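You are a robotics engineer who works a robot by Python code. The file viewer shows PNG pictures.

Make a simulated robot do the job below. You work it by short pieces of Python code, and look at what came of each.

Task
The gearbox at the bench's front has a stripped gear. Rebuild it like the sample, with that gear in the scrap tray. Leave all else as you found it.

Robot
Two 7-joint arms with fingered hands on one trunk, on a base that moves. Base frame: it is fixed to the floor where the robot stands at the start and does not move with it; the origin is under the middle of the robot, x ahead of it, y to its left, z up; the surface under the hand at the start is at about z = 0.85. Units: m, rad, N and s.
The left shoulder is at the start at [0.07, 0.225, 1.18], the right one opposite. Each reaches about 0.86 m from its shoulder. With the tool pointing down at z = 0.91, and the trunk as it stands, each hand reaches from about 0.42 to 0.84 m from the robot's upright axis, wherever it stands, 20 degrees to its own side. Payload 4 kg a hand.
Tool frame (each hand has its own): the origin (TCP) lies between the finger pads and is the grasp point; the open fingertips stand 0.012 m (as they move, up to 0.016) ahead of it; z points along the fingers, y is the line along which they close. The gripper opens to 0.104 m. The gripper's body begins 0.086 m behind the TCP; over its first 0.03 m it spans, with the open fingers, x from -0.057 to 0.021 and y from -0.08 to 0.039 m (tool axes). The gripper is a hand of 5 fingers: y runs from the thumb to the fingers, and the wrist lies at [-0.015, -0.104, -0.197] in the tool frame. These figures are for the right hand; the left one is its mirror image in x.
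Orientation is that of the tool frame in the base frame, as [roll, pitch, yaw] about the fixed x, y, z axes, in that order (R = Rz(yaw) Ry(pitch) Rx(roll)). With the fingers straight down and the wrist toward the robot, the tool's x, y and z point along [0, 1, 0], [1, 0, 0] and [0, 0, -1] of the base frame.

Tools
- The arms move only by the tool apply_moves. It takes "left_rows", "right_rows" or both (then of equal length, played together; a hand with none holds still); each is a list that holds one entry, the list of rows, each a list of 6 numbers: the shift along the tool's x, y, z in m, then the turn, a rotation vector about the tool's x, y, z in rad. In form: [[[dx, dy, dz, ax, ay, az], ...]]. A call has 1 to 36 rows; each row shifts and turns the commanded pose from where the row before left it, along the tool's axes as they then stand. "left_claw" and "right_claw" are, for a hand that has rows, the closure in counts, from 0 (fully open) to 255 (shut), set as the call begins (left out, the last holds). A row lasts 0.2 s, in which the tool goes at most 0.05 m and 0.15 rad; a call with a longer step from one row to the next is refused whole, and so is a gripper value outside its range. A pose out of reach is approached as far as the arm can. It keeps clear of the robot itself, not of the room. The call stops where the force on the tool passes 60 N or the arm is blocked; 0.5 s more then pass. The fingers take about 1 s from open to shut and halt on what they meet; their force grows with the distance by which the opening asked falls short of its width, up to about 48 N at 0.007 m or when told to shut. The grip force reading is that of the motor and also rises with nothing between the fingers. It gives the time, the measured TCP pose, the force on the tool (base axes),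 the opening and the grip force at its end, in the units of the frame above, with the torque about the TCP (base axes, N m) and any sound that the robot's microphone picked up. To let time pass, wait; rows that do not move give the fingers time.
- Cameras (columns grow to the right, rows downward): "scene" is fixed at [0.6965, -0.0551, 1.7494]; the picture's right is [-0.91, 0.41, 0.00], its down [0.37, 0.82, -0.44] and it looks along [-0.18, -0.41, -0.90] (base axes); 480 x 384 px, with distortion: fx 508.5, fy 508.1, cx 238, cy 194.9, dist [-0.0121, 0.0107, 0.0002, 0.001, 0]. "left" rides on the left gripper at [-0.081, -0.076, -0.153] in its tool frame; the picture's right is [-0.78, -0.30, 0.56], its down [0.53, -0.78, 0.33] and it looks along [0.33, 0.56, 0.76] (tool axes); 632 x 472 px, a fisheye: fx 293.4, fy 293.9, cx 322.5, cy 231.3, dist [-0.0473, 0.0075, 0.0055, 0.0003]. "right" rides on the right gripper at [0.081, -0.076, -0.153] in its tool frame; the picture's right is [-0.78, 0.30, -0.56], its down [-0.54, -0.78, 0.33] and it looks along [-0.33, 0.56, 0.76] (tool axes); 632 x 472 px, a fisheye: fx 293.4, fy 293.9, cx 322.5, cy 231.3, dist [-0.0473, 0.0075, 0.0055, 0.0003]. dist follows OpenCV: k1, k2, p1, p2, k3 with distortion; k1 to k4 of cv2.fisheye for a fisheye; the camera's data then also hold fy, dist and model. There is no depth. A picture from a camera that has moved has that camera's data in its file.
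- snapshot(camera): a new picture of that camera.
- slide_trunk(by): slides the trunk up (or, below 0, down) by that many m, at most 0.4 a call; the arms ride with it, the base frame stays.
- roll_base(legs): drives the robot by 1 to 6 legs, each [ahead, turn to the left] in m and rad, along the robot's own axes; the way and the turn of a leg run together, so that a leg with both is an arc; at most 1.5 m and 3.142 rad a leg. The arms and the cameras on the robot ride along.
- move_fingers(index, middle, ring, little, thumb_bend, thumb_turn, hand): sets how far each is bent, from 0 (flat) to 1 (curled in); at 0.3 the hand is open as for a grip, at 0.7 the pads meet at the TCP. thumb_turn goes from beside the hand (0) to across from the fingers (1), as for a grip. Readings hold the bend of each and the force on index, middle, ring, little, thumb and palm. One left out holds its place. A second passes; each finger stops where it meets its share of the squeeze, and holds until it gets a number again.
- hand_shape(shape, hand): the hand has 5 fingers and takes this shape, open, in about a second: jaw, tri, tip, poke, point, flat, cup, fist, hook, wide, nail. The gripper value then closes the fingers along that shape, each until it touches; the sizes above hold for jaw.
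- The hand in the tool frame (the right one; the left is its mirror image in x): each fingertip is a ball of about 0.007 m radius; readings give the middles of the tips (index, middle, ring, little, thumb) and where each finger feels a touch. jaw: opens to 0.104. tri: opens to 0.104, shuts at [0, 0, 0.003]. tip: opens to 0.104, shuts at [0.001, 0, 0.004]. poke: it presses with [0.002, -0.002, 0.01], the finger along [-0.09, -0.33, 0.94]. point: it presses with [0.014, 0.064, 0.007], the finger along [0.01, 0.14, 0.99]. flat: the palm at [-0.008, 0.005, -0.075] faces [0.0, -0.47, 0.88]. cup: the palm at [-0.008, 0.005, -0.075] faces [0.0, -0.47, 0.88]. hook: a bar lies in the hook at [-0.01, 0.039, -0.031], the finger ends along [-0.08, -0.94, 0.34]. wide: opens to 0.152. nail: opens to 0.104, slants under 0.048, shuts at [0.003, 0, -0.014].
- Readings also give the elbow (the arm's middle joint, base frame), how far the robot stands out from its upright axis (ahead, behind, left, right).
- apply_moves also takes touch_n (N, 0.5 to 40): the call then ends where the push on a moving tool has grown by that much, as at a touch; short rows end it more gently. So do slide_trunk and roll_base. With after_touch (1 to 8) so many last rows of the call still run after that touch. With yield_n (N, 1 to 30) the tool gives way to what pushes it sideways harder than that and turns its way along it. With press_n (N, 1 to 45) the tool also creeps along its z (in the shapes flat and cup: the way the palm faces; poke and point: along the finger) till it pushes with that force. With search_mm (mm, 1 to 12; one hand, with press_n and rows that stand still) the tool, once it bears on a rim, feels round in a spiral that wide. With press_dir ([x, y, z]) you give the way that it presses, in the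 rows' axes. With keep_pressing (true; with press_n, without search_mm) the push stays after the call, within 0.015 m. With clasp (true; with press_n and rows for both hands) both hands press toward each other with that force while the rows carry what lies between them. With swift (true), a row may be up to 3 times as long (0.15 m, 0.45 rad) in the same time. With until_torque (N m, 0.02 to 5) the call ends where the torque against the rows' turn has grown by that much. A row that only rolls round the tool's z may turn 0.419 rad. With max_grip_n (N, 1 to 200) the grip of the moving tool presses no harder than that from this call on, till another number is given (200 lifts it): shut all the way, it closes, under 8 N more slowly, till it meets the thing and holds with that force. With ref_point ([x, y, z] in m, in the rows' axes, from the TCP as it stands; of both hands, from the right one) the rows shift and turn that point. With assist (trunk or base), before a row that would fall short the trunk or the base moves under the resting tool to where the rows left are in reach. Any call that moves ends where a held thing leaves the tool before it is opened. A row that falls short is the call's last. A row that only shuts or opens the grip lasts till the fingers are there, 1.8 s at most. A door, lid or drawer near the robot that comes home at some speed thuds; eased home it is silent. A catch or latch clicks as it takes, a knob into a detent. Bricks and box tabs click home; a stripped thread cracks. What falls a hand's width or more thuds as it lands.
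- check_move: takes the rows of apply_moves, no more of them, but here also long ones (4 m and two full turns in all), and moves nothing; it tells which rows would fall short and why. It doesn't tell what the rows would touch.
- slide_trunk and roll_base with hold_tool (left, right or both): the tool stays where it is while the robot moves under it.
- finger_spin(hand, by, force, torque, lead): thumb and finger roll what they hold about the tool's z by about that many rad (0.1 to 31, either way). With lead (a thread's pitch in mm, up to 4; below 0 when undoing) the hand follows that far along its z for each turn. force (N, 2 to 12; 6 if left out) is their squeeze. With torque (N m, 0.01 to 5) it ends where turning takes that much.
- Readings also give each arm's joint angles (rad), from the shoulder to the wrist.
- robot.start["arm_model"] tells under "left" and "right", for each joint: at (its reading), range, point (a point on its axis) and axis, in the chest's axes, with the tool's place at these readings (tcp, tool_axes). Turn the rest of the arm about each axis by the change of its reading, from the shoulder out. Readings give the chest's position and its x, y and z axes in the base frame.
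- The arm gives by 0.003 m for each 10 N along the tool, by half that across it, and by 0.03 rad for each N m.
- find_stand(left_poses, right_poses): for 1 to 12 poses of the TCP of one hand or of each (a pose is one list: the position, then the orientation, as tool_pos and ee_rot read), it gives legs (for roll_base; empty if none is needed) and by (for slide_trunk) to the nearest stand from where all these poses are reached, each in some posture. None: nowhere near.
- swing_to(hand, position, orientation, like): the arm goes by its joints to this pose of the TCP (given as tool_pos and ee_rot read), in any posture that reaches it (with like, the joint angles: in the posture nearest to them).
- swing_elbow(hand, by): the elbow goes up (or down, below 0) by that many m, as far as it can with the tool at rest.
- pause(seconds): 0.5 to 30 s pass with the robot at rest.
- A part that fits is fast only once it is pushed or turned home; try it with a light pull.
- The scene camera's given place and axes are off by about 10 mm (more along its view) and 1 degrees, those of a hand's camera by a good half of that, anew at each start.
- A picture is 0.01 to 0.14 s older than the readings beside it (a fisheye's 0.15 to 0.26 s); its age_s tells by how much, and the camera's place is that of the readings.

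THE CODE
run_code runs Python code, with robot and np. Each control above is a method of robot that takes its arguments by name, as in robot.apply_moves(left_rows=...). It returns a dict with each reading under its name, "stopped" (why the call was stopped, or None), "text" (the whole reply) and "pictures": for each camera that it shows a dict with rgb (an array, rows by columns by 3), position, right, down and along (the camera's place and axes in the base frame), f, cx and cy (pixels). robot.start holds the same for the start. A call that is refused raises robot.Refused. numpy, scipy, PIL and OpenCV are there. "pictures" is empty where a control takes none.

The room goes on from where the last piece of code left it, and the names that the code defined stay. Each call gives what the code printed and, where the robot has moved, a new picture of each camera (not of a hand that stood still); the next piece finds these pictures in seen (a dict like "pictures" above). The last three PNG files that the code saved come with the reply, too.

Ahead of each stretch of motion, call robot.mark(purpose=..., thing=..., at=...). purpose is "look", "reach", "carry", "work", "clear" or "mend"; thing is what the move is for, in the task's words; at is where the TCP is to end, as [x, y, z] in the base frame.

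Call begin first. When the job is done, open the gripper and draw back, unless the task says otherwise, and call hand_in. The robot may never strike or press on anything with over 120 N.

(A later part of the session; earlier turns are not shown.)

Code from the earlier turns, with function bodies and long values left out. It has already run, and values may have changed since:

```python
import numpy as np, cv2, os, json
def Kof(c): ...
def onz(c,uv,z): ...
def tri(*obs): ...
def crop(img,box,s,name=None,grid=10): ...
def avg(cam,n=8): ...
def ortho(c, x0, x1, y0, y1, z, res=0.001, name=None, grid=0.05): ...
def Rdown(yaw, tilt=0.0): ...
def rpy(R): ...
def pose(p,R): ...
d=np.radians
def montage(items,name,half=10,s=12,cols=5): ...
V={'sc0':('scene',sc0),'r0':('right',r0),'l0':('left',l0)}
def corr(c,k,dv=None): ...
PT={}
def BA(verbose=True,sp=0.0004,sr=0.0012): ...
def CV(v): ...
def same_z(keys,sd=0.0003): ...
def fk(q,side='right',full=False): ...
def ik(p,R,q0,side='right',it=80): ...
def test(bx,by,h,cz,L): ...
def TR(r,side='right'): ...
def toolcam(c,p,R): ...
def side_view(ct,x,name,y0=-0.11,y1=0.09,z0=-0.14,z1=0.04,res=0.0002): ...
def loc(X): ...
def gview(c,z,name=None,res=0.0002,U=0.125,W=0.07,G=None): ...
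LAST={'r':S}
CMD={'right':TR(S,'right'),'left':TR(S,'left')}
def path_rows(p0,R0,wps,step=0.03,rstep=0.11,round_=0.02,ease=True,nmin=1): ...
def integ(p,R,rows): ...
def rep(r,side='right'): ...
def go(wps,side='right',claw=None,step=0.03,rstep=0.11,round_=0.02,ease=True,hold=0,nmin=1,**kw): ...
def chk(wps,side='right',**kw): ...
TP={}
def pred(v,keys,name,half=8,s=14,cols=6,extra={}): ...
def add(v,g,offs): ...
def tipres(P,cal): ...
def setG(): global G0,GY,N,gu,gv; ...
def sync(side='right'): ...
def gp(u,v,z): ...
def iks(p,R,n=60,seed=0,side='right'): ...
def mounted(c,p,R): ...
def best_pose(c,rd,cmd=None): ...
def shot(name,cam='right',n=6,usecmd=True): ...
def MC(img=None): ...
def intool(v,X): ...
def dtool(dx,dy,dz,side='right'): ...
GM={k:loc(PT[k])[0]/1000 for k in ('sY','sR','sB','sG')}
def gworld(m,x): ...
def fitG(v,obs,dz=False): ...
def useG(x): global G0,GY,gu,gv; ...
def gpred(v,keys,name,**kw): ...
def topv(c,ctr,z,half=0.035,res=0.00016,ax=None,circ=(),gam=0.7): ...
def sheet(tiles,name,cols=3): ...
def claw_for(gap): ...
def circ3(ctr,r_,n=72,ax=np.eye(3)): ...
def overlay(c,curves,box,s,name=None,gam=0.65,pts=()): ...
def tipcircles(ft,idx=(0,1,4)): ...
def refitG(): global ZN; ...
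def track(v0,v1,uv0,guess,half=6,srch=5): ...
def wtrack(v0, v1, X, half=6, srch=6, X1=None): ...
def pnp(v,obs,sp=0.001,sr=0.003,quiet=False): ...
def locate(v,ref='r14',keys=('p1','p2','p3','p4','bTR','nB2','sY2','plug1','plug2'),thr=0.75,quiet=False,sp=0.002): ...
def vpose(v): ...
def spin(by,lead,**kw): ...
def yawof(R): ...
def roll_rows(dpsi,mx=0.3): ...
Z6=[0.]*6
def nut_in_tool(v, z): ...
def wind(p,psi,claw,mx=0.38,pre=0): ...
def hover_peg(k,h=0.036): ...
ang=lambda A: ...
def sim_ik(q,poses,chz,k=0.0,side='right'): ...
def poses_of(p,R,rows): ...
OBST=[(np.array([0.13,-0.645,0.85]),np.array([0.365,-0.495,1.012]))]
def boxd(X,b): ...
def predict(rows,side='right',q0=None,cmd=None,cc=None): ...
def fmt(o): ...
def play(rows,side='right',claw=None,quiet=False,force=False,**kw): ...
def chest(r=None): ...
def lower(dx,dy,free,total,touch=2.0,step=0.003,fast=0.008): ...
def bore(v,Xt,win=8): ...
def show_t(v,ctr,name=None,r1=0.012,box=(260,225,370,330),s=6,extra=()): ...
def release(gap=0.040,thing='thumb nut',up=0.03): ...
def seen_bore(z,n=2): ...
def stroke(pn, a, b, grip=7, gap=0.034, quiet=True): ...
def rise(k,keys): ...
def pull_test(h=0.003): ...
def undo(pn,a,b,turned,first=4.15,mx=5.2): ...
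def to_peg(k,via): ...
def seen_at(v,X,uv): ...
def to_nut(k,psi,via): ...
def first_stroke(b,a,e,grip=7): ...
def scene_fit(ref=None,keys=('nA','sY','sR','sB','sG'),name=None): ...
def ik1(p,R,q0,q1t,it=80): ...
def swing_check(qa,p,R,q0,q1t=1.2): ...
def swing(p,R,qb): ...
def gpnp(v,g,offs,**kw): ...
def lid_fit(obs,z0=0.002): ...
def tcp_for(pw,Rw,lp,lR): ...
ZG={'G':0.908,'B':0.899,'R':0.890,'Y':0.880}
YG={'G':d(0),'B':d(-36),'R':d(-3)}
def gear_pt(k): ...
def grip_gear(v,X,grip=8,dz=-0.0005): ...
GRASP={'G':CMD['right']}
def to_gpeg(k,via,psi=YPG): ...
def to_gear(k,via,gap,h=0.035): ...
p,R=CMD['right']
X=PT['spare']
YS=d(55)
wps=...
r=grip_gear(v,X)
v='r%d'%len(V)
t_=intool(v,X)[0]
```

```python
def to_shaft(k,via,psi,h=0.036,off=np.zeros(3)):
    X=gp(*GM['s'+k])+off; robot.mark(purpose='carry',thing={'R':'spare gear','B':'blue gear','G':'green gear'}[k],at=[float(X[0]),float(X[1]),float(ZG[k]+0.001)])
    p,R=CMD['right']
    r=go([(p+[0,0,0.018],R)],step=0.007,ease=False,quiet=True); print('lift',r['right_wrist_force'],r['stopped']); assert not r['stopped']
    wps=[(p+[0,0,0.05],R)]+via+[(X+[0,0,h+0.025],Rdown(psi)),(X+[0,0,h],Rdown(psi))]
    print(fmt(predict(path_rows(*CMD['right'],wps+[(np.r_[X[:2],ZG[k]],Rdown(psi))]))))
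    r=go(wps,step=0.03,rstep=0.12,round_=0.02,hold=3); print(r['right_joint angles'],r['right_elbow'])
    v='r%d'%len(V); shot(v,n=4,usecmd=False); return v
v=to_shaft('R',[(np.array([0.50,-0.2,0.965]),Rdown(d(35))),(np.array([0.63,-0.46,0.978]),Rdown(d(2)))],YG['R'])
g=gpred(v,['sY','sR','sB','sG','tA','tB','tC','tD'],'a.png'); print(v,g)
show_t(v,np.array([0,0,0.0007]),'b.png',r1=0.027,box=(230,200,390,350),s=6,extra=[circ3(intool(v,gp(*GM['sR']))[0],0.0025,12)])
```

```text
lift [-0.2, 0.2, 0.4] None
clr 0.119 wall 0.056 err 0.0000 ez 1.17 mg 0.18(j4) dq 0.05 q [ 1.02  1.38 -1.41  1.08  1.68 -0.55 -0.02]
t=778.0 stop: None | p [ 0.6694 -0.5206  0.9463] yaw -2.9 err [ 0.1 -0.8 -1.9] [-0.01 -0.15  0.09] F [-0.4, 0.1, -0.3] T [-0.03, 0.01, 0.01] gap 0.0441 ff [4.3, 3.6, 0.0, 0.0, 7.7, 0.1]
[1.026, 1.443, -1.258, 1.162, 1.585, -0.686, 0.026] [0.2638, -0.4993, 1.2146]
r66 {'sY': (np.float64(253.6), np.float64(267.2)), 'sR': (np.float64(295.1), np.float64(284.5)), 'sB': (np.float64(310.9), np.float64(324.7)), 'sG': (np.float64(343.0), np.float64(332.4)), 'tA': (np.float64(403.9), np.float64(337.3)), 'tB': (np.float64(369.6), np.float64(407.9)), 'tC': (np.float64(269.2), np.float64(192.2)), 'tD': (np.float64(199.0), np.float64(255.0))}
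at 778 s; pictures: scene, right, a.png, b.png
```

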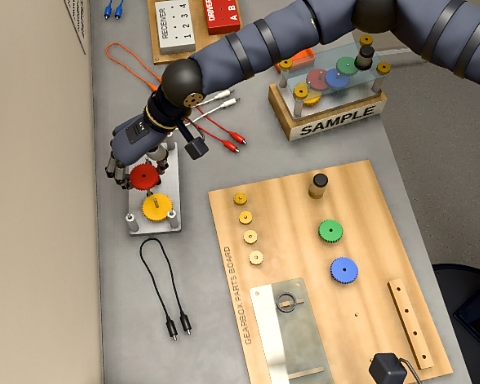

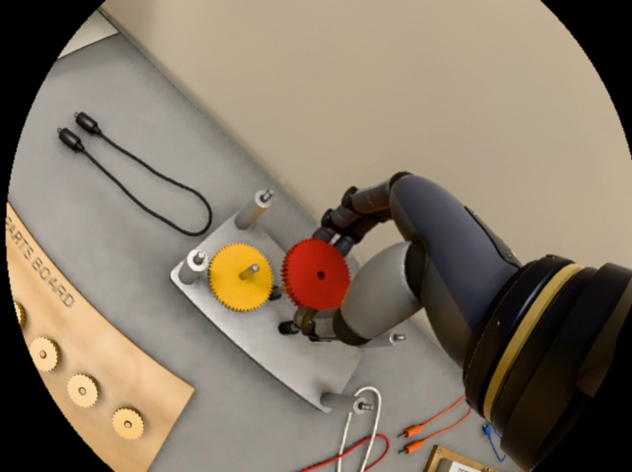

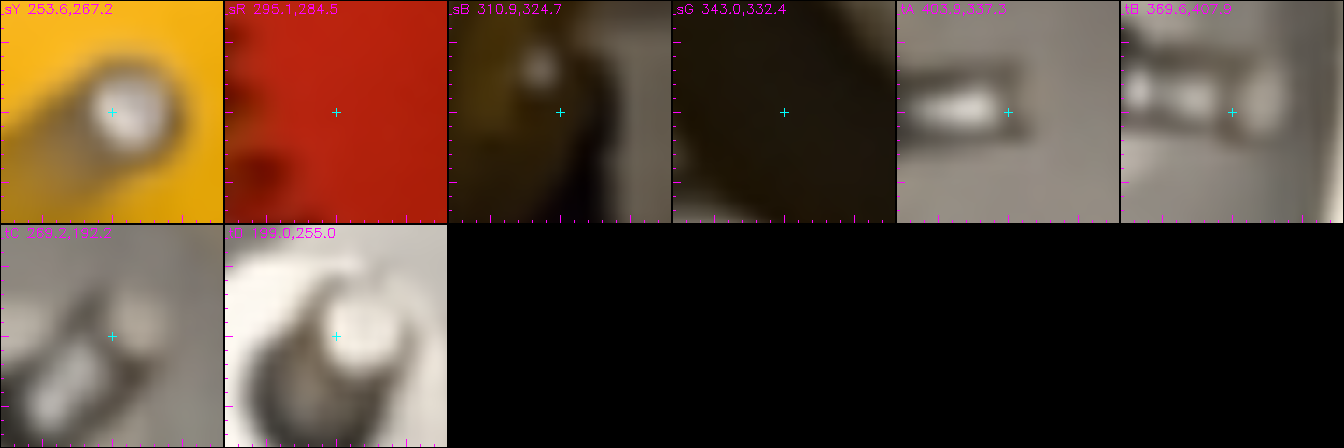

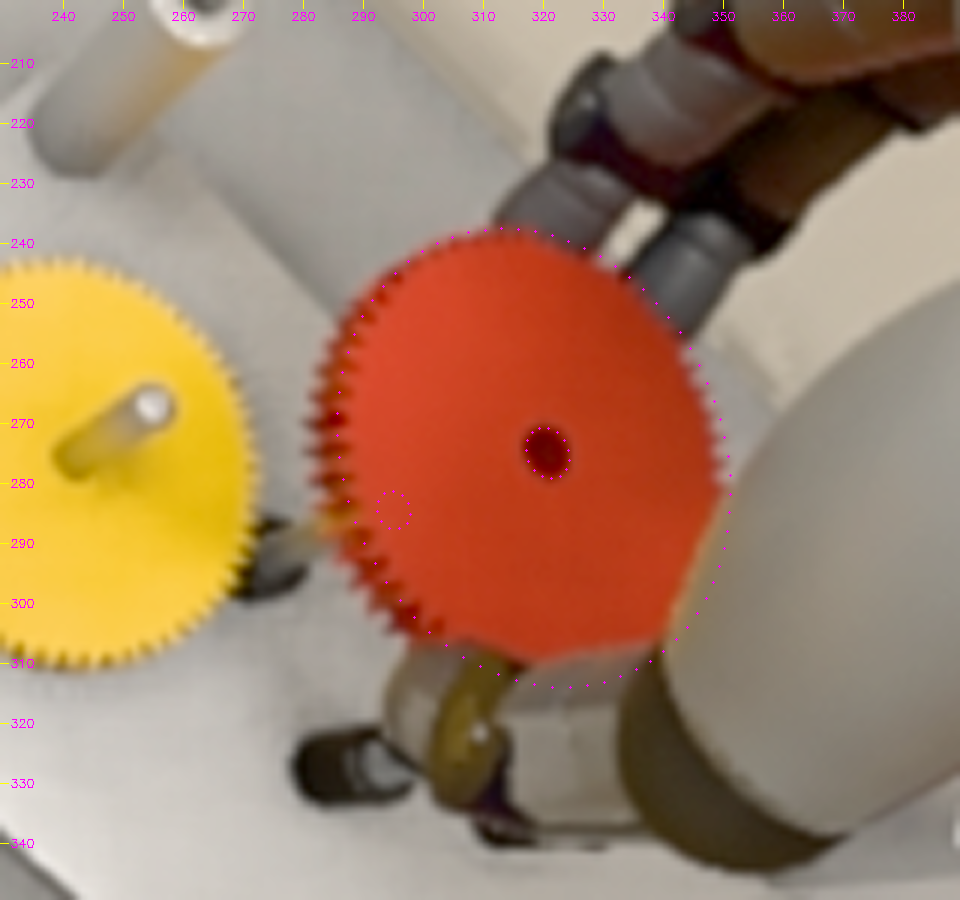

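```python
print('before',intool(v,gp(*GM['sR']))[0])
gpnp(v,g,{'sY':(1.3,-0.2),'tA':(1.7,-0.7),'tB':(2.1,-1.0),'tC':(1.7,-1.0),'tD':(1.9,-0.5)})
t_=intool(v,gp(*GM['sR']))[0]; print('after',t_)
print('bore',onz(MC(),(320.6,274.9),0.0007))
print(GRASP['R'][0]-CMD['right'][0], CMD['right'][1].T@(GRASP['R'][0]-CMD['right'][0]))
```

```text
before [ 0.001  -0.0005  0.0347]
r66 dv [-0.4  0.8 -0.9  0.9  0.4 -2.2] res [ 0.5 -0.3 -0.  -0.1 -0.1  0.3 -0.1  0.3 -0.2 -0. ]
after [0.0002 0.0002 0.0337]
bore [ 0.0001 -0.      0.0007]
[-0.0001  0.0007 -0.0553] [ 0.0006 -0.0002  0.0553]
at 778 s; pictures: none, as the robot has not moved
```

```python
r=lower(0.0001,0.0002,0.012,0.058,touch=2.5,step=0.004)
print(r['text'][:300]); print(r['right_fingertips'][0],r['right_fingertips'][4])
v='r%d'%len(V); shot(v,n=3,usecmd=False); t_=intool(v,gp(*GM['sR']))[0]; print(v,t_)
show_t(v,np.array([0,0,0.0007]),'b.png',r1=0.027,box=(230,200,390,350),s=6,extra=[circ3(t_,0.0025,12)])
```

```text
t=781.2 stop: None | p [ 0.6698 -0.5198  0.8902] yaw -2.9 err [ 0.3 -0.1  0. ] [ 0.04 -0.27  0.09] F [-0.2, 0.1, 1.9] T [0.0, 0.0, -0.03] gap 0.0441 ff [4.3, 3.7, 0.0, 0.0, 7.9, 0.0]
went down 0.0580
clock: 781.2
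left_tool_pos: [0.6076, 0.0599, 1.1062]
left_ee_rot: [-3.137, -0.001, 1.834]
left_wrist_force: [-0.5, 0.1, -0.5]
left_ft_torque: [0.01, 0.01, 0.02]
left_finger_gap: 0.1035
left_gripper_force: 0.1
left_shape: jaw
left_bend: [0.3, 0.3, 0.3, 0.3, 0.3, 0.97]
left_finger forces: [0.0, 0.0, 0
[0.0095, 0.029, 0.0037] [-0.0006, -0.0305, 0.0024]
r67 [ 0.0005 -0.0004 -0.022 ]
at 781 s; pictures: scene, right, b.png
```

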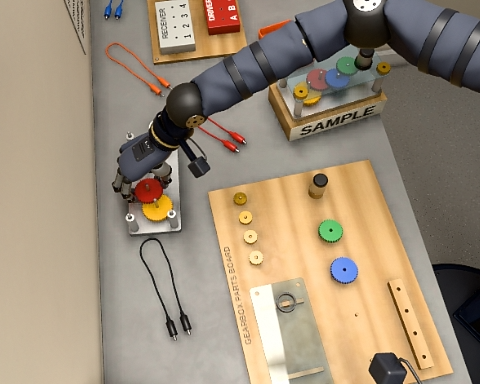

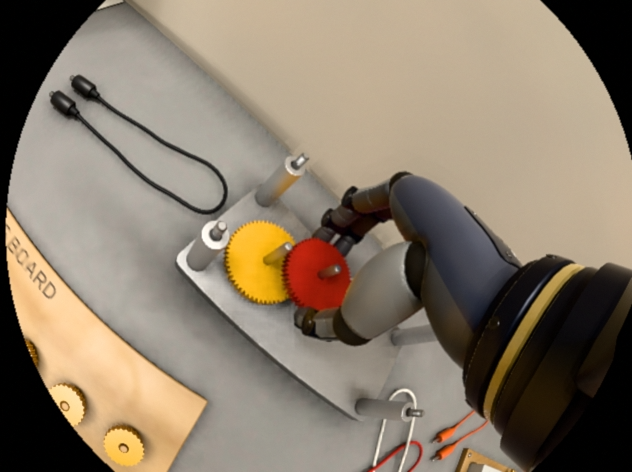

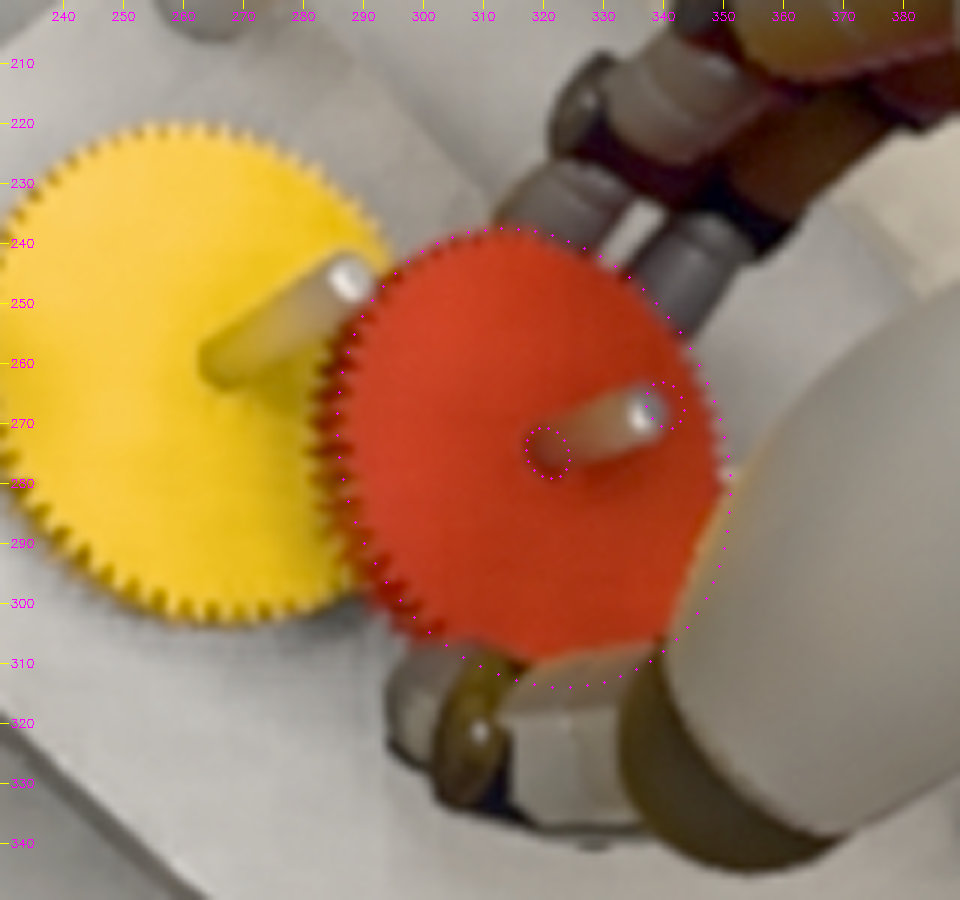

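```python
r=robot.pause(seconds=0.5); LAST['r']=r; print(r['right_mean force'],r['right_tool_pos'],r['right_fingertips'][0],r['right_fingertips'][4],r['right_touch'])
v='r%d'%len(V); shot(v,n=3,usecmd=False); t_=intool(v,gp(*GM['sR']))[0]; print(v,t_)
show_t(v,np.array([0,0,0.0007]),'b.png',r1=0.027,box=(230,200,390,350),s=6,extra=[circ3(t_,0.0025,12)])
for k in list(V)[-12:]:
    if k in TP: print(k,TP[k][0][0],np.degrees(yawof(TP[k][0][1])))
```

```text
[0.7, -0.86, 0.81] [0.6697, -0.5198, 0.8903] [0.0095, 0.029, 0.0037] [-0.0006, -0.0305, 0.0024] [[0.0077, 0.0237, 0.004], [-0.0081, 0.0247, 0.0037], None, None, [-0.0001, -0.0258, 0.0027]]
r68 [ 0.0005 -0.0004 -0.022 ]
r57 [ 0.6489 -0.5732  0.94  ] 0.14017042521510784
r58 [ 0.3863 -0.3069  0.9131] 35.06092802495786
r59 [ 0.6442 -0.5428  0.9344] -36.227538002396706
r60 [ 0.4024 -0.2278  0.9119] 39.81988662353302
r62 [ 0.6692 -0.5196  0.9289] -3.0527930047911287
r63 [ 0.2492 -0.7564  0.9298] -57.85411662184398
r64 [ 0.434  -0.0716  0.9071] 54.971015232183326
r65 [ 0.4352 -0.0709  0.8742] 54.95498944756123
r66 [ 0.6697 -0.5209  0.9469] -2.8938988831485446
r67 [ 0.6698 -0.5204  0.8902] -2.926290697596649
r68 [ 0.6697 -0.5204  0.8902] -2.910070428136269
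at 782 s; pictures: scene, b.png
```

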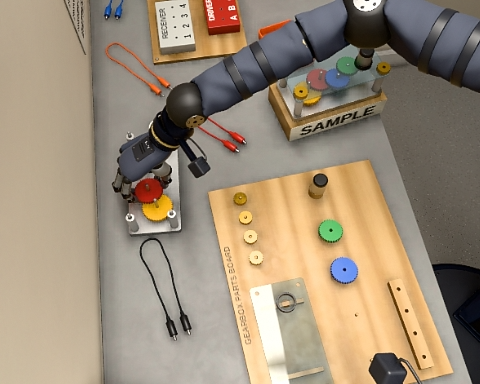

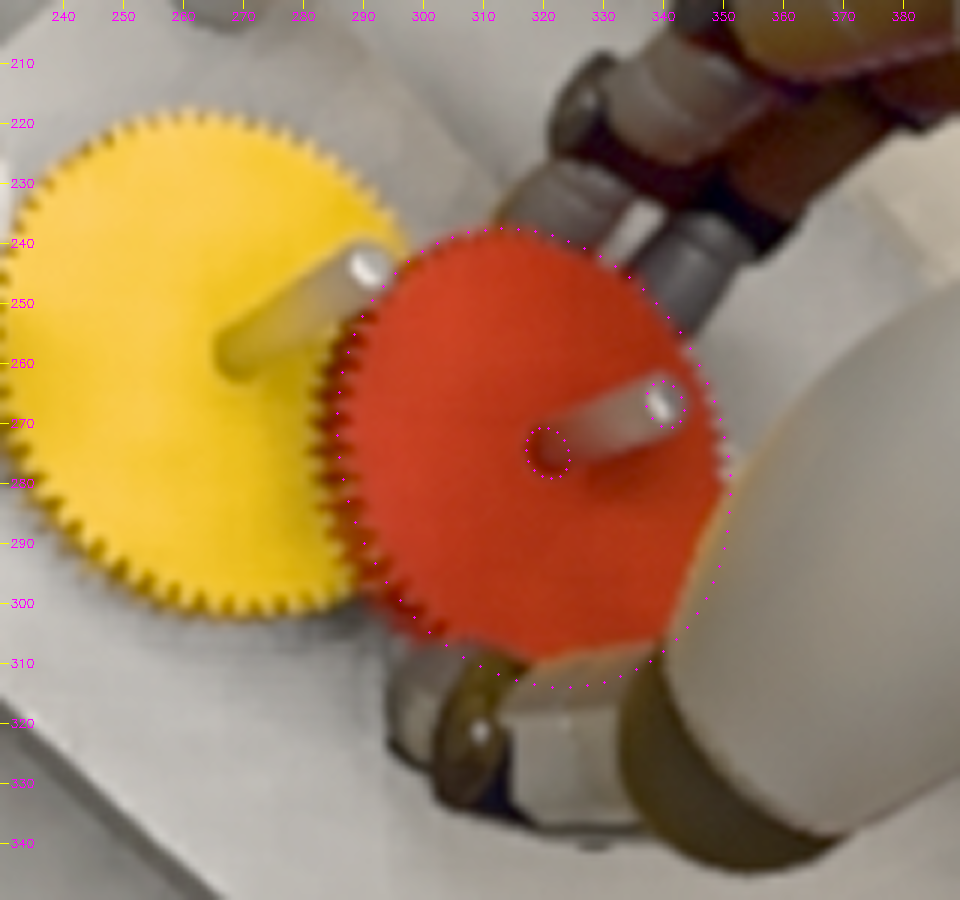

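```python
def leave(thing,gap,z=0.955):
    p,R=CMD['right']; robot.mark(purpose='clear',thing=thing,at=[float(p[0]),float(p[1]),z])
    r=play([Z6],claw=claw_for(gap),quiet=True)
    r=go([(np.r_[p[:2],z],R)],step=0.018,ease=False); assert not r['stopped']
def to_parked(X,psi,via,gap,thing,rad):
    robot.mark(purpose='reach',thing=thing,at=[float(v) for v in X])
    wps=via+[(X+[0,0,0.06],Rdown(psi)),(X+[0,0,0.03],Rdown(psi))]
    print(fmt(predict(path_rows(*CMD['right'],wps+[(X,Rdown(psi))]))))
    r=go(wps,claw=claw_for(gap),step=0.035,rstep=0.13,round_=0.02,hold=3); print(r['right_joint angles'],r['right_elbow'])
    v='r%d'%len(V); shot(v,n=3,usecmd=False); t_=intool(v,X)[0]; print(v,t_)
    show_t(v,t_,'a.png',r1=rad,box=(240,200,380,340),s=6); return v
leave('spare gear',0.064)
XB=np.r_[PT['g2'][:2],0.8736]
v=to_parked(XB,d(40),[(np.array([0.63,-0.47,0.972]),Rdown(d(3))),(np.array([0.45,-0.27,0.96]),Rdown(d(33)))],0.062,'blue gear',0.025)
```

```text
t=784.5 stop: None | p [ 0.6698 -0.5198  0.9564] yaw -2.9 err [ 0.3 -0.1  1.4] [-0.01 -0.26  0.09] F [-0.6, 0.1, -0.2] T [0.01, -0.02, 0.02] gap 0.0641 ff [0.0, 0.0, 0.1, 0.1, 0.1, 0.0]
clr 0.146 wall 0.063 err 0.0000 ez 1.22 mg 0.09(j4) dq 0.06 q [ 0.91  1.68 -1.69  2.33  0.46 -0.44  0.83]
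t=788.4 stop: None | p [ 0.4017 -0.2278  0.9032] yaw 40.1 err [-0.6 -0.  -0.4] [0.11 0.05 0.06] F [0.4, 0.0, 0.1] T [0.02, -0.01, -0.02] gap 0.0614 ff [0.0, 0.1, 0.0, 0.0, 0.0, 0.1]
[0.883, 1.74, -1.574, 2.389, 0.642, -0.464, 0.696] [0.1837, -0.5238, 1.265]
r69 [0.0003 0.     0.0292]
at 788 s; pictures: scene, right, a.png
```

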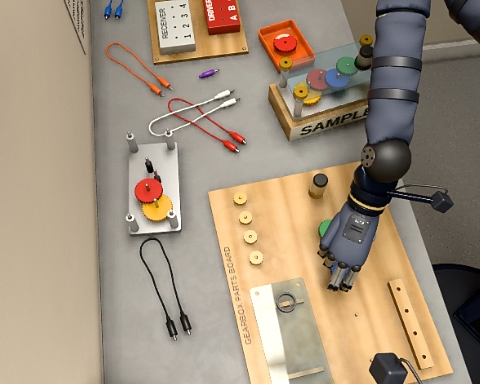

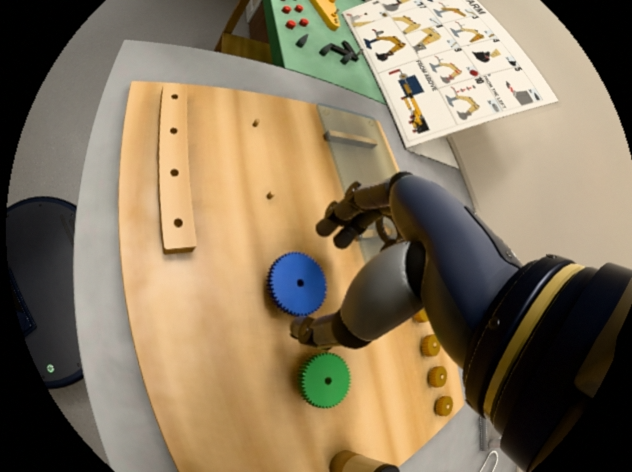

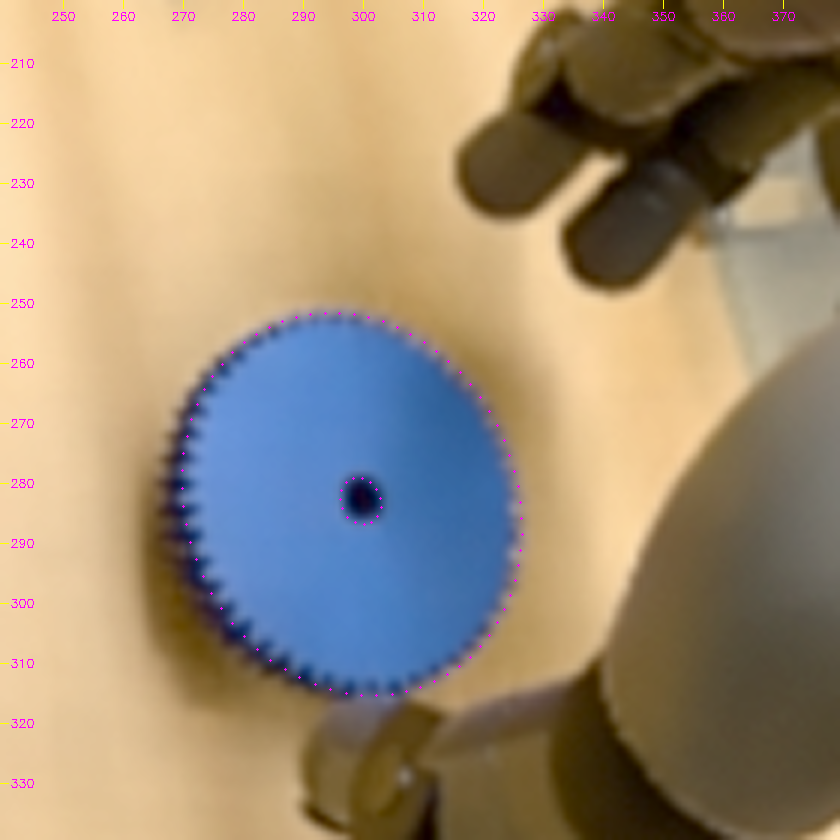

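```python
def to_shaft(k,via,psi,h=0.036,off=np.zeros(3),first=(0.012,0,0.04)):
    X=gp(*GM['s'+k])+off; robot.mark(purpose='carry',thing={'R':'spare gear','B':'blue gear','G':'green gear'}[k],at=[float(X[0]),float(X[1]),float(ZG[k]+0.001)])
    p,R=CMD['right']
    wps=[(p+first,R)]+via+[(X+[0,0,h+0.025],Rdown(psi)),(X+[0,0,h],Rdown(psi))]
    rows=path_rows(p,R,[(p+[0,0,0.018],R)],0.007,0.1,0,False)+path_rows(p+[0,0,0.018],R,wps,0.03,0.12,0.02)+[Z6]*3
    print(len(rows),fmt(predict(rows)))
    r=play(rows); print(r['right_joint angles'],r['right_elbow'],[r['right_fingertips'][i] for i in (0,1,4)])
    v='r%d'%len(V); shot(v,n=4,usecmd=False); return v
r=grip_gear(v,XB)
assert 0.036<r['right_finger_gap']<0.046
v=to_shaft('B',[(np.array([0.48,-0.29,0.96]),Rdown(d(25))),(np.array([0.61,-0.50,0.978]),Rdown(d(-28)))],YG['B'])
g=gpred(v,['sY','sR','sB','sG','tA','tB','tC','tD'],'a.png'); print(v,g)
show_t(v,np.array([0,0,0.0007]),'b.png',r1=0.025,box=(230,200,390,350),s=6,extra=[circ3(intool(v,gp(*GM['sB']))[0],0.0025,12)])
```

```text
gear in tool [0.0003 0.     0.0292]
t=789.9 stop: None | p [ 0.4032 -0.2261  0.8742] yaw 40.1 err [ 1.2  1.6 -0.7] [0.03 0.14 0.06] F [0.1, -0.1, 0.3] T [0.01, -0.01, -0.02] gap 0.0614 ff [0.0, 0.1, 0.0, 0.0, 0.0, 0.0]
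t=792.0 stop: None | p [ 0.4032 -0.2261  0.8747] yaw 40.1 err [ 1.2  1.6 -0.2] [0.11 0.05 0.06] F [0.2, 0.4, 0.5] T [-0.01, 0.03, 0.01] gap 0.0401 ff [3.8, 3.4, 0.0, 0.0, 7.1, 0.0]
[[0.0089, 0.0264, 0.0039], [-0.0087, 0.026, 0.0039], [-0.0004, -0.0294, 0.0029]] [[0.0088, 0.0219, 0.0036], [-0.0069, 0.0215, 0.0038], None, None, [-0.0001, -0.0243, 0.0024]]
25 clr 0.149 wall 0.078 err 0.0000 ez 1.22 mg 0.14(j4) dq 0.07 q [ 1.01  1.49 -1.27  1.34  1.04 -0.88  0.99]
t=797.1 stop: None | p [ 0.6435 -0.5426  0.9463] yaw -36.0 err [-1.   0.4 -1.9] [-0.34  0.21  0.03] F [-0.1, 0.9, 0.2] T [0.01, 0.0, 0.01] gap 0.0398 ff [3.9, 3.7, 0.0, 0.1, 7.5, 0.1]
[0.969, 1.487, -1.218, 1.344, 1.03, -0.89, 0.991] [0.2543, -0.5077, 1.2198] [[0.0089, 0.0264, 0.0039], [-0.0087, 0.026, 0.0039], [-0.0004, -0.0294, 0.0029]]
r70 {'sY': (np.float64(220.0), np.float64(261.8)), 'sR': (np.float64(264.4), np.float64(254.3)), 'sB': (np.float64(297.0), np.float64(283.1)), 'sG': (np.float64(327.6), np.float64(272.9)), 'tA': (np.float64(383.1), np.float64(248.9)), 'tB': (np.float64(383.9), np.float64(329.2)), 'tC': (np.float64(196.6), np.float64(181.2)), 'tD': (np.float64(168.7), np.float64(287.9))}
at 797 s; pictures: scene, right, a.png, b.png
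```

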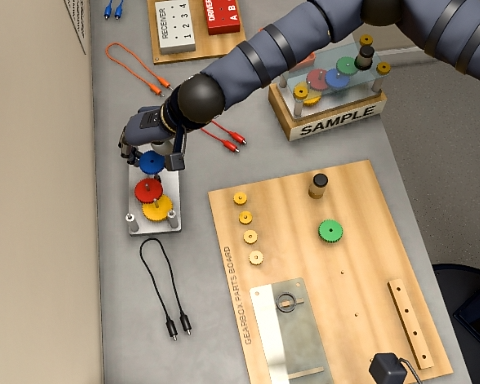

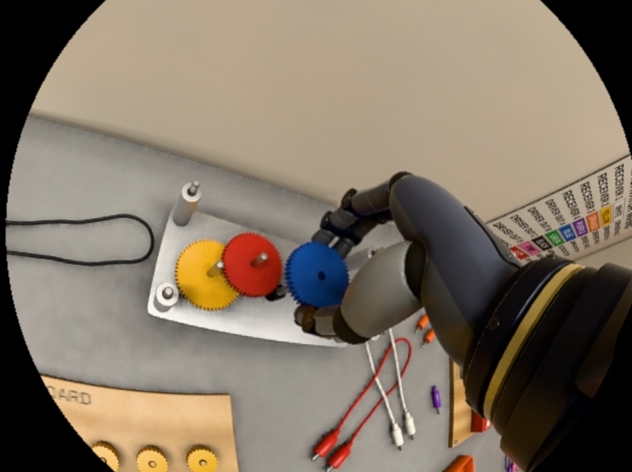

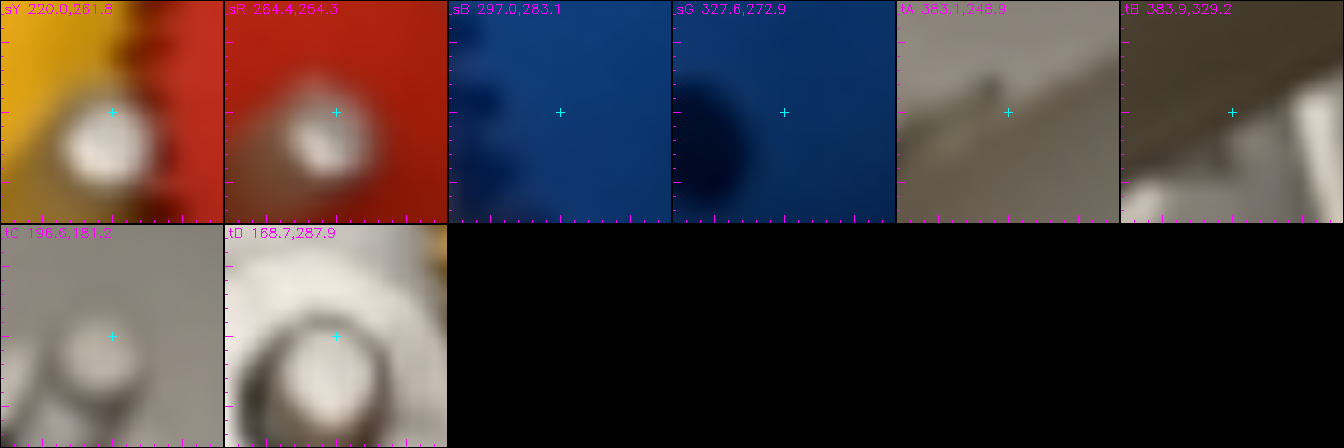

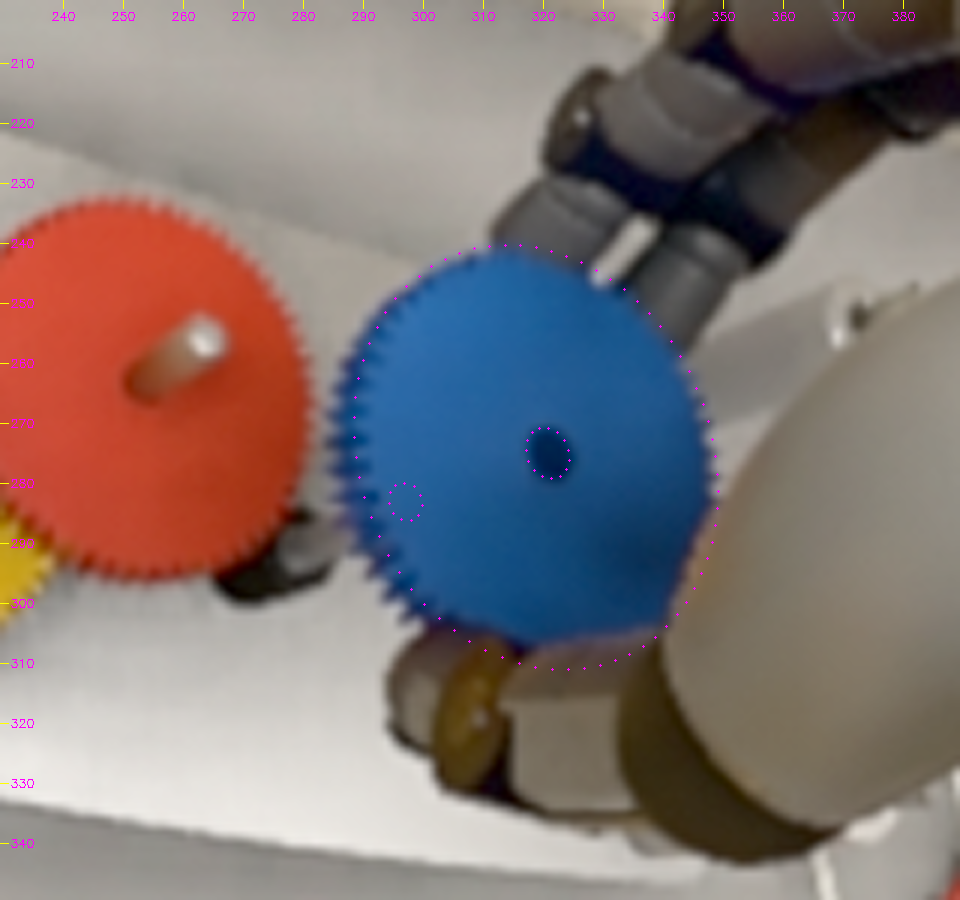

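```python
print('before',intool(v,gp(*GM['sB']))[0])
gpnp(v,g,{'sY':(-0.3,2.1),'sR':(-0.3,1.8),'tC':(-0.9,1.4),'tD':(-0.6,2.7)})
t_=intool(v,gp(*GM['sB']))[0]; b=onz(MC(),(321.0,275.3),0.0008); print('after',t_,'bore',b)
e=t_-b; assert np.hypot(e[0],e[1])<0.003
r=lower(e[0],e[1],0.012,t_[2]-0.0008+(0.9122-ZG['B'])+0.003,touch=2.5,step=0.004)
r=robot.pause(seconds=0.5); LAST['r']=r; print(r['right_mean force'],r['right_tool_pos'])
v='r%d'%len(V); shot(v,n=3,usecmd=False); t_=intool(v,gp(*GM['sB']))[0]; print(v,t_)
show_t(v,np.array([0,0,0.0007]),'b.png',r1=0.025,box=(230,200,390,350),s=6,extra=[circ3(t_,0.0025,12)])
```

```text
before [0.0004 0.0009 0.0335]
r70 dv [ 1.6 -0.6 -0.8 -0.4 -0.6 -1.5] res [-0.1 -0.   0.1  0.   0.1  0.1 -0.1 -0.1]
after [ 0.0001 -0.0008  0.0328] bore [-0.0003 -0.0001  0.0008]
t=799.7 stop: None | p [ 0.6449 -0.542   0.9003] yaw -36.0 err [ 0.8  0.2 -0.2] [-0.25  0.14  0.03] F [0.8, -0.2, 1.1] T [0.0, -0.01, 0.01] gap 0.0398 ff [3.8, 2.9, 0.0, 0.0, 7.4, 0.0]
went down 0.0477
[0.14, -0.34, 1.58] [0.6447, -0.542, 0.9003]
r71 [-0.0005  0.0009 -0.0119]
at 800 s; pictures: scene, right, b.png
```

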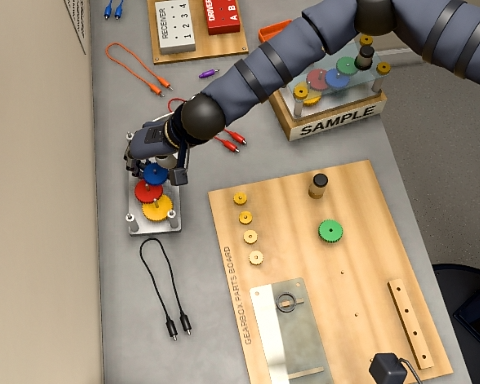

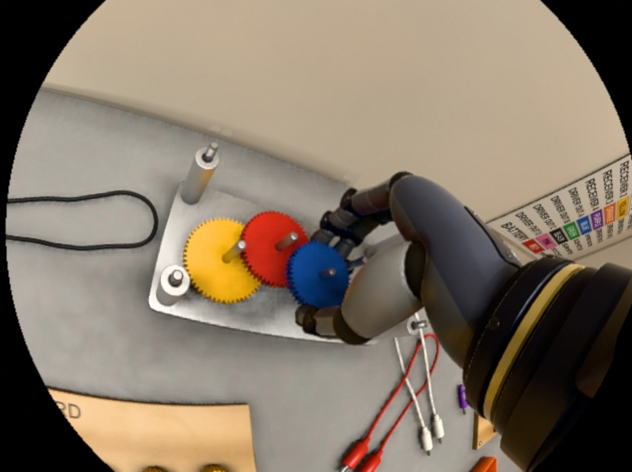

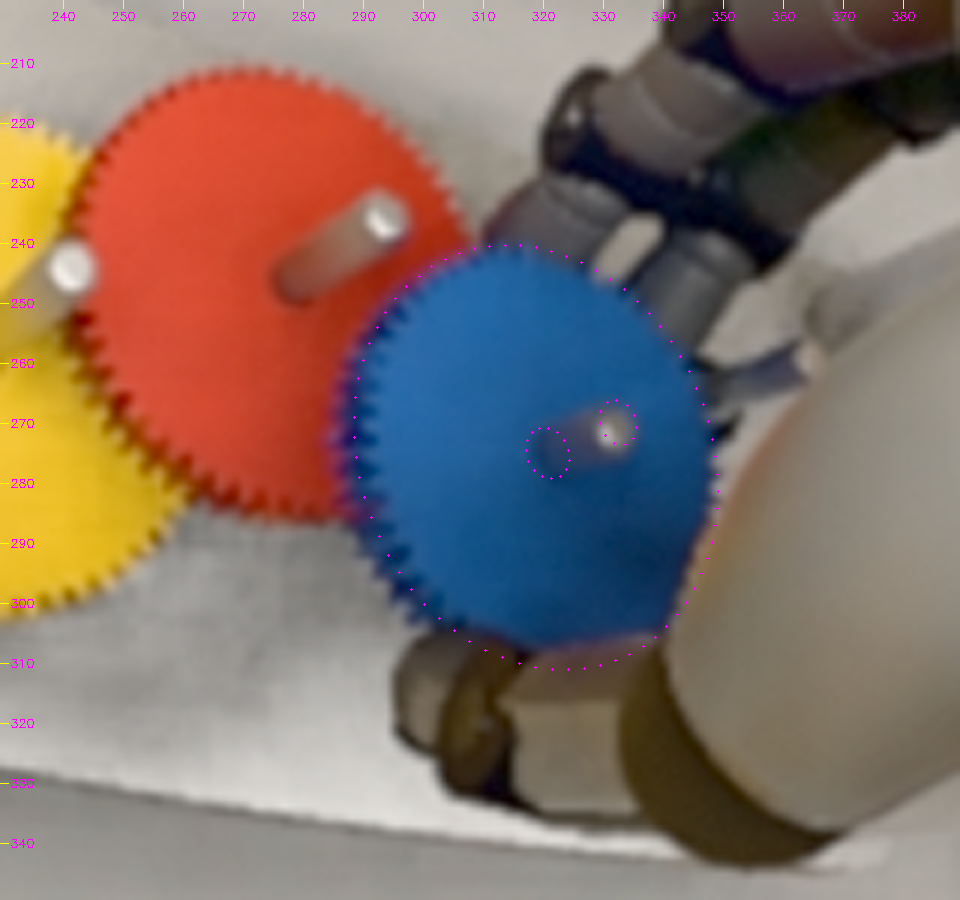

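```python
leave('blue gear',0.060)
XG=np.r_[PT['g3'][:2],0.8736]
def to_parked(X,psi,via,gap,thing,rad,h1=0.06):
    robot.mark(purpose='reach',thing=thing,at=[float(v) for v in X])
    wps=via+[(X+[0,0,0.03],Rdown(psi))]
    print(fmt(predict(path_rows(*CMD['right'],wps+[(X,Rdown(psi))]))))
    r=go(wps,claw=claw_for(gap),step=0.035,rstep=0.13,round_=0.02,hold=3); print(r['right_joint angles'],r['right_elbow'])
    v='r%d'%len(V); shot(v,n=3,usecmd=False); t_=intool(v,X)[0]; print(v,t_)
    show_t(v,t_,'a.png',r1=rad,box=(240,200,380,340),s=6); return v
v=to_parked(XG,d(35),[(np.array([0.60,-0.50,0.968]),Rdown(d(-25))),(np.array([0.47,-0.33,0.955]),Rdown(d(22))),(XG+[0.012,0,0.055],Rdown(d(35)))],0.058,'green gear',0.023)
```

```text
t=803.0 stop: None | p [ 0.6427 -0.5419  0.9535] yaw -35.9 err [-1.4  0.3 -1.5] [-0.12  0.13  0.09] F [0.8, 0.1, 0.1] T [-0.01, 0.02, -0.03] gap 0.0596 ff [0.0, 0.1, 0.1, 0.1, 0.1, 0.1]
clr 0.107 wall 0.086 err 0.0000 ez 1.23 mg 0.20(j4) dq 0.07 q [ 1.07  1.88 -1.91  2.26  0.65 -0.25  0.58]
t=806.7 stop: None | p [ 0.3866 -0.3061  0.9033] yaw 34.8 err [ 0.5  0.3 -0.3] [-0.04  0.15 -0.15] F [0.3, -0.5, -0.2] T [0.01, -0.01, -0.01] gap 0.0582 ff [0.1, 0.0, 0.0, 0.0, 0.0, 0.0]
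[0.949, 1.948, -1.726, 2.321, 0.84, -0.267, 0.45] [0.1237, -0.5244, 1.3008]
r72 [-0.0001 -0.0003  0.0295]
at 807 s; pictures: scene, right, a.png
```

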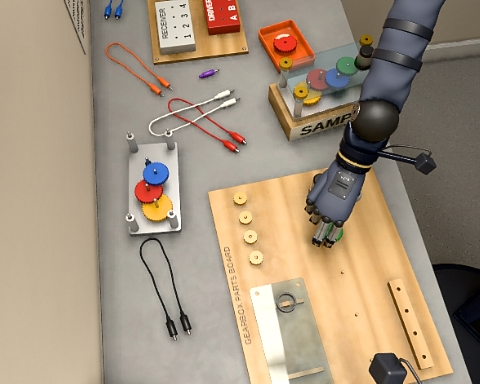

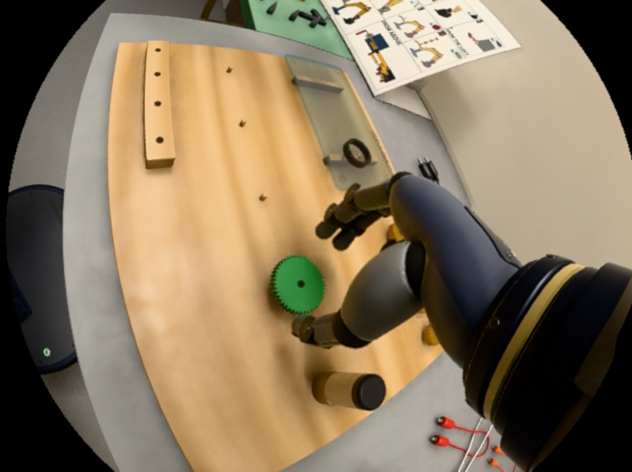

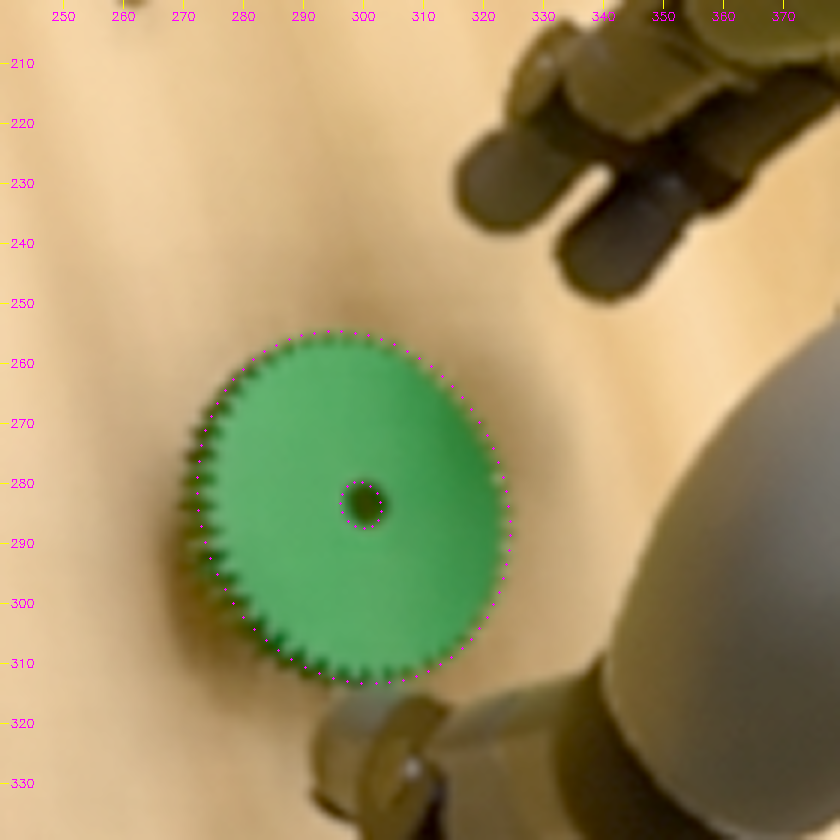

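```python
r=grip_gear(v,XG)
assert 0.032<r['right_finger_gap']<0.042
v=to_shaft('G',[(np.array([0.47,-0.35,0.96]),Rdown(d(26))),(np.array([0.61,-0.53,0.978]),Rdown(d(4)))],YG['G'])
g=gpred(v,['sY','sR','sB','sG','tA','tB','tC','tD'],'a.png'); print(v,g)
show_t(v,np.array([0,0,0.0007]),'b.png',r1=0.023,box=(230,200,390,350),s=6,extra=[circ3(intool(v,gp(*GM['sG']))[0],0.0025,12)])
```

```text
gear in tool [-0.0001 -0.0003  0.0295]
t=808.2 stop: None | p [ 0.3873 -0.3054  0.8741] yaw 34.8 err [ 1.6  1.3 -0.5] [-0.04  0.15 -0.15] F [-0.1, -0.2, 0.0] T [-0.01, 0.02, -0.02] gap 0.0582 ff [0.1, 0.1, 0.1, 0.1, 0.0, 0.0]
t=810.2 stop: None | p [ 0.3875 -0.3051  0.8743] yaw 34.8 err [ 1.8  1.6 -0.3] [-0.04  0.15 -0.15] F [1.2, 0.3, 1.0] T [0.01, -0.03, -0.03] gap 0.0364 ff [4.0, 4.4, 0.1, 0.1, 7.4, 0.1]
[[0.0086, 0.0258, 0.0047], [-0.0083, 0.0225, 0.0048], [0.0002, -0.0274, 0.0034]] [[0.0065, 0.0202, 0.0041], [-0.0057, 0.0189, 0.0042], None, None, [-0.0003, -0.0221, 0.0026]]
25 clr 0.109 wall 0.060 err 0.0000 ez 1.22 mg 0.21(j4) dq 0.07 q [ 0.85  1.46 -1.08  1.    1.84 -0.71 -0.34]
t=815.3 stop: None | p [ 0.6504 -0.5729  0.9488] yaw 0.1 err [1.2 1.8 0.6] [0.11 0.09 0.07] F [-0.7, -0.3, -1.5] T [0.03, 0.02, -0.01] gap 0.0357 ff [3.9, 3.9, 0.1, 0.1, 7.5, 0.0]
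[0.88, 1.459, -1.114, 0.998, 1.841, -0.719, -0.337] [0.2524, -0.5056, 1.2155] [[0.0091, 0.0235, 0.0037], [-0.0092, 0.0225, 0.0039], [-0.0012, -0.0275, 0.0027]]
r73 {'sY': (np.float64(205.2), np.float64(206.4)), 'sR': (np.float64(246.0), np.float64(228.6)), 'sB': (np.float64(258.4), np.float64(271.3)), 'sG': (np.float64(295.0), np.float64(286.2)), 'tA': (np.float64(366.0), np.float64(301.8)), 'tB': (np.float64(318.0), np.float64(373.1)), 'tC': (np.float64(228.9), np.float64(139.0)), 'tD': (np.float64(150.8), np.float64(183.8))}
at 815 s; pictures: scene, right, a.png, b.png
```

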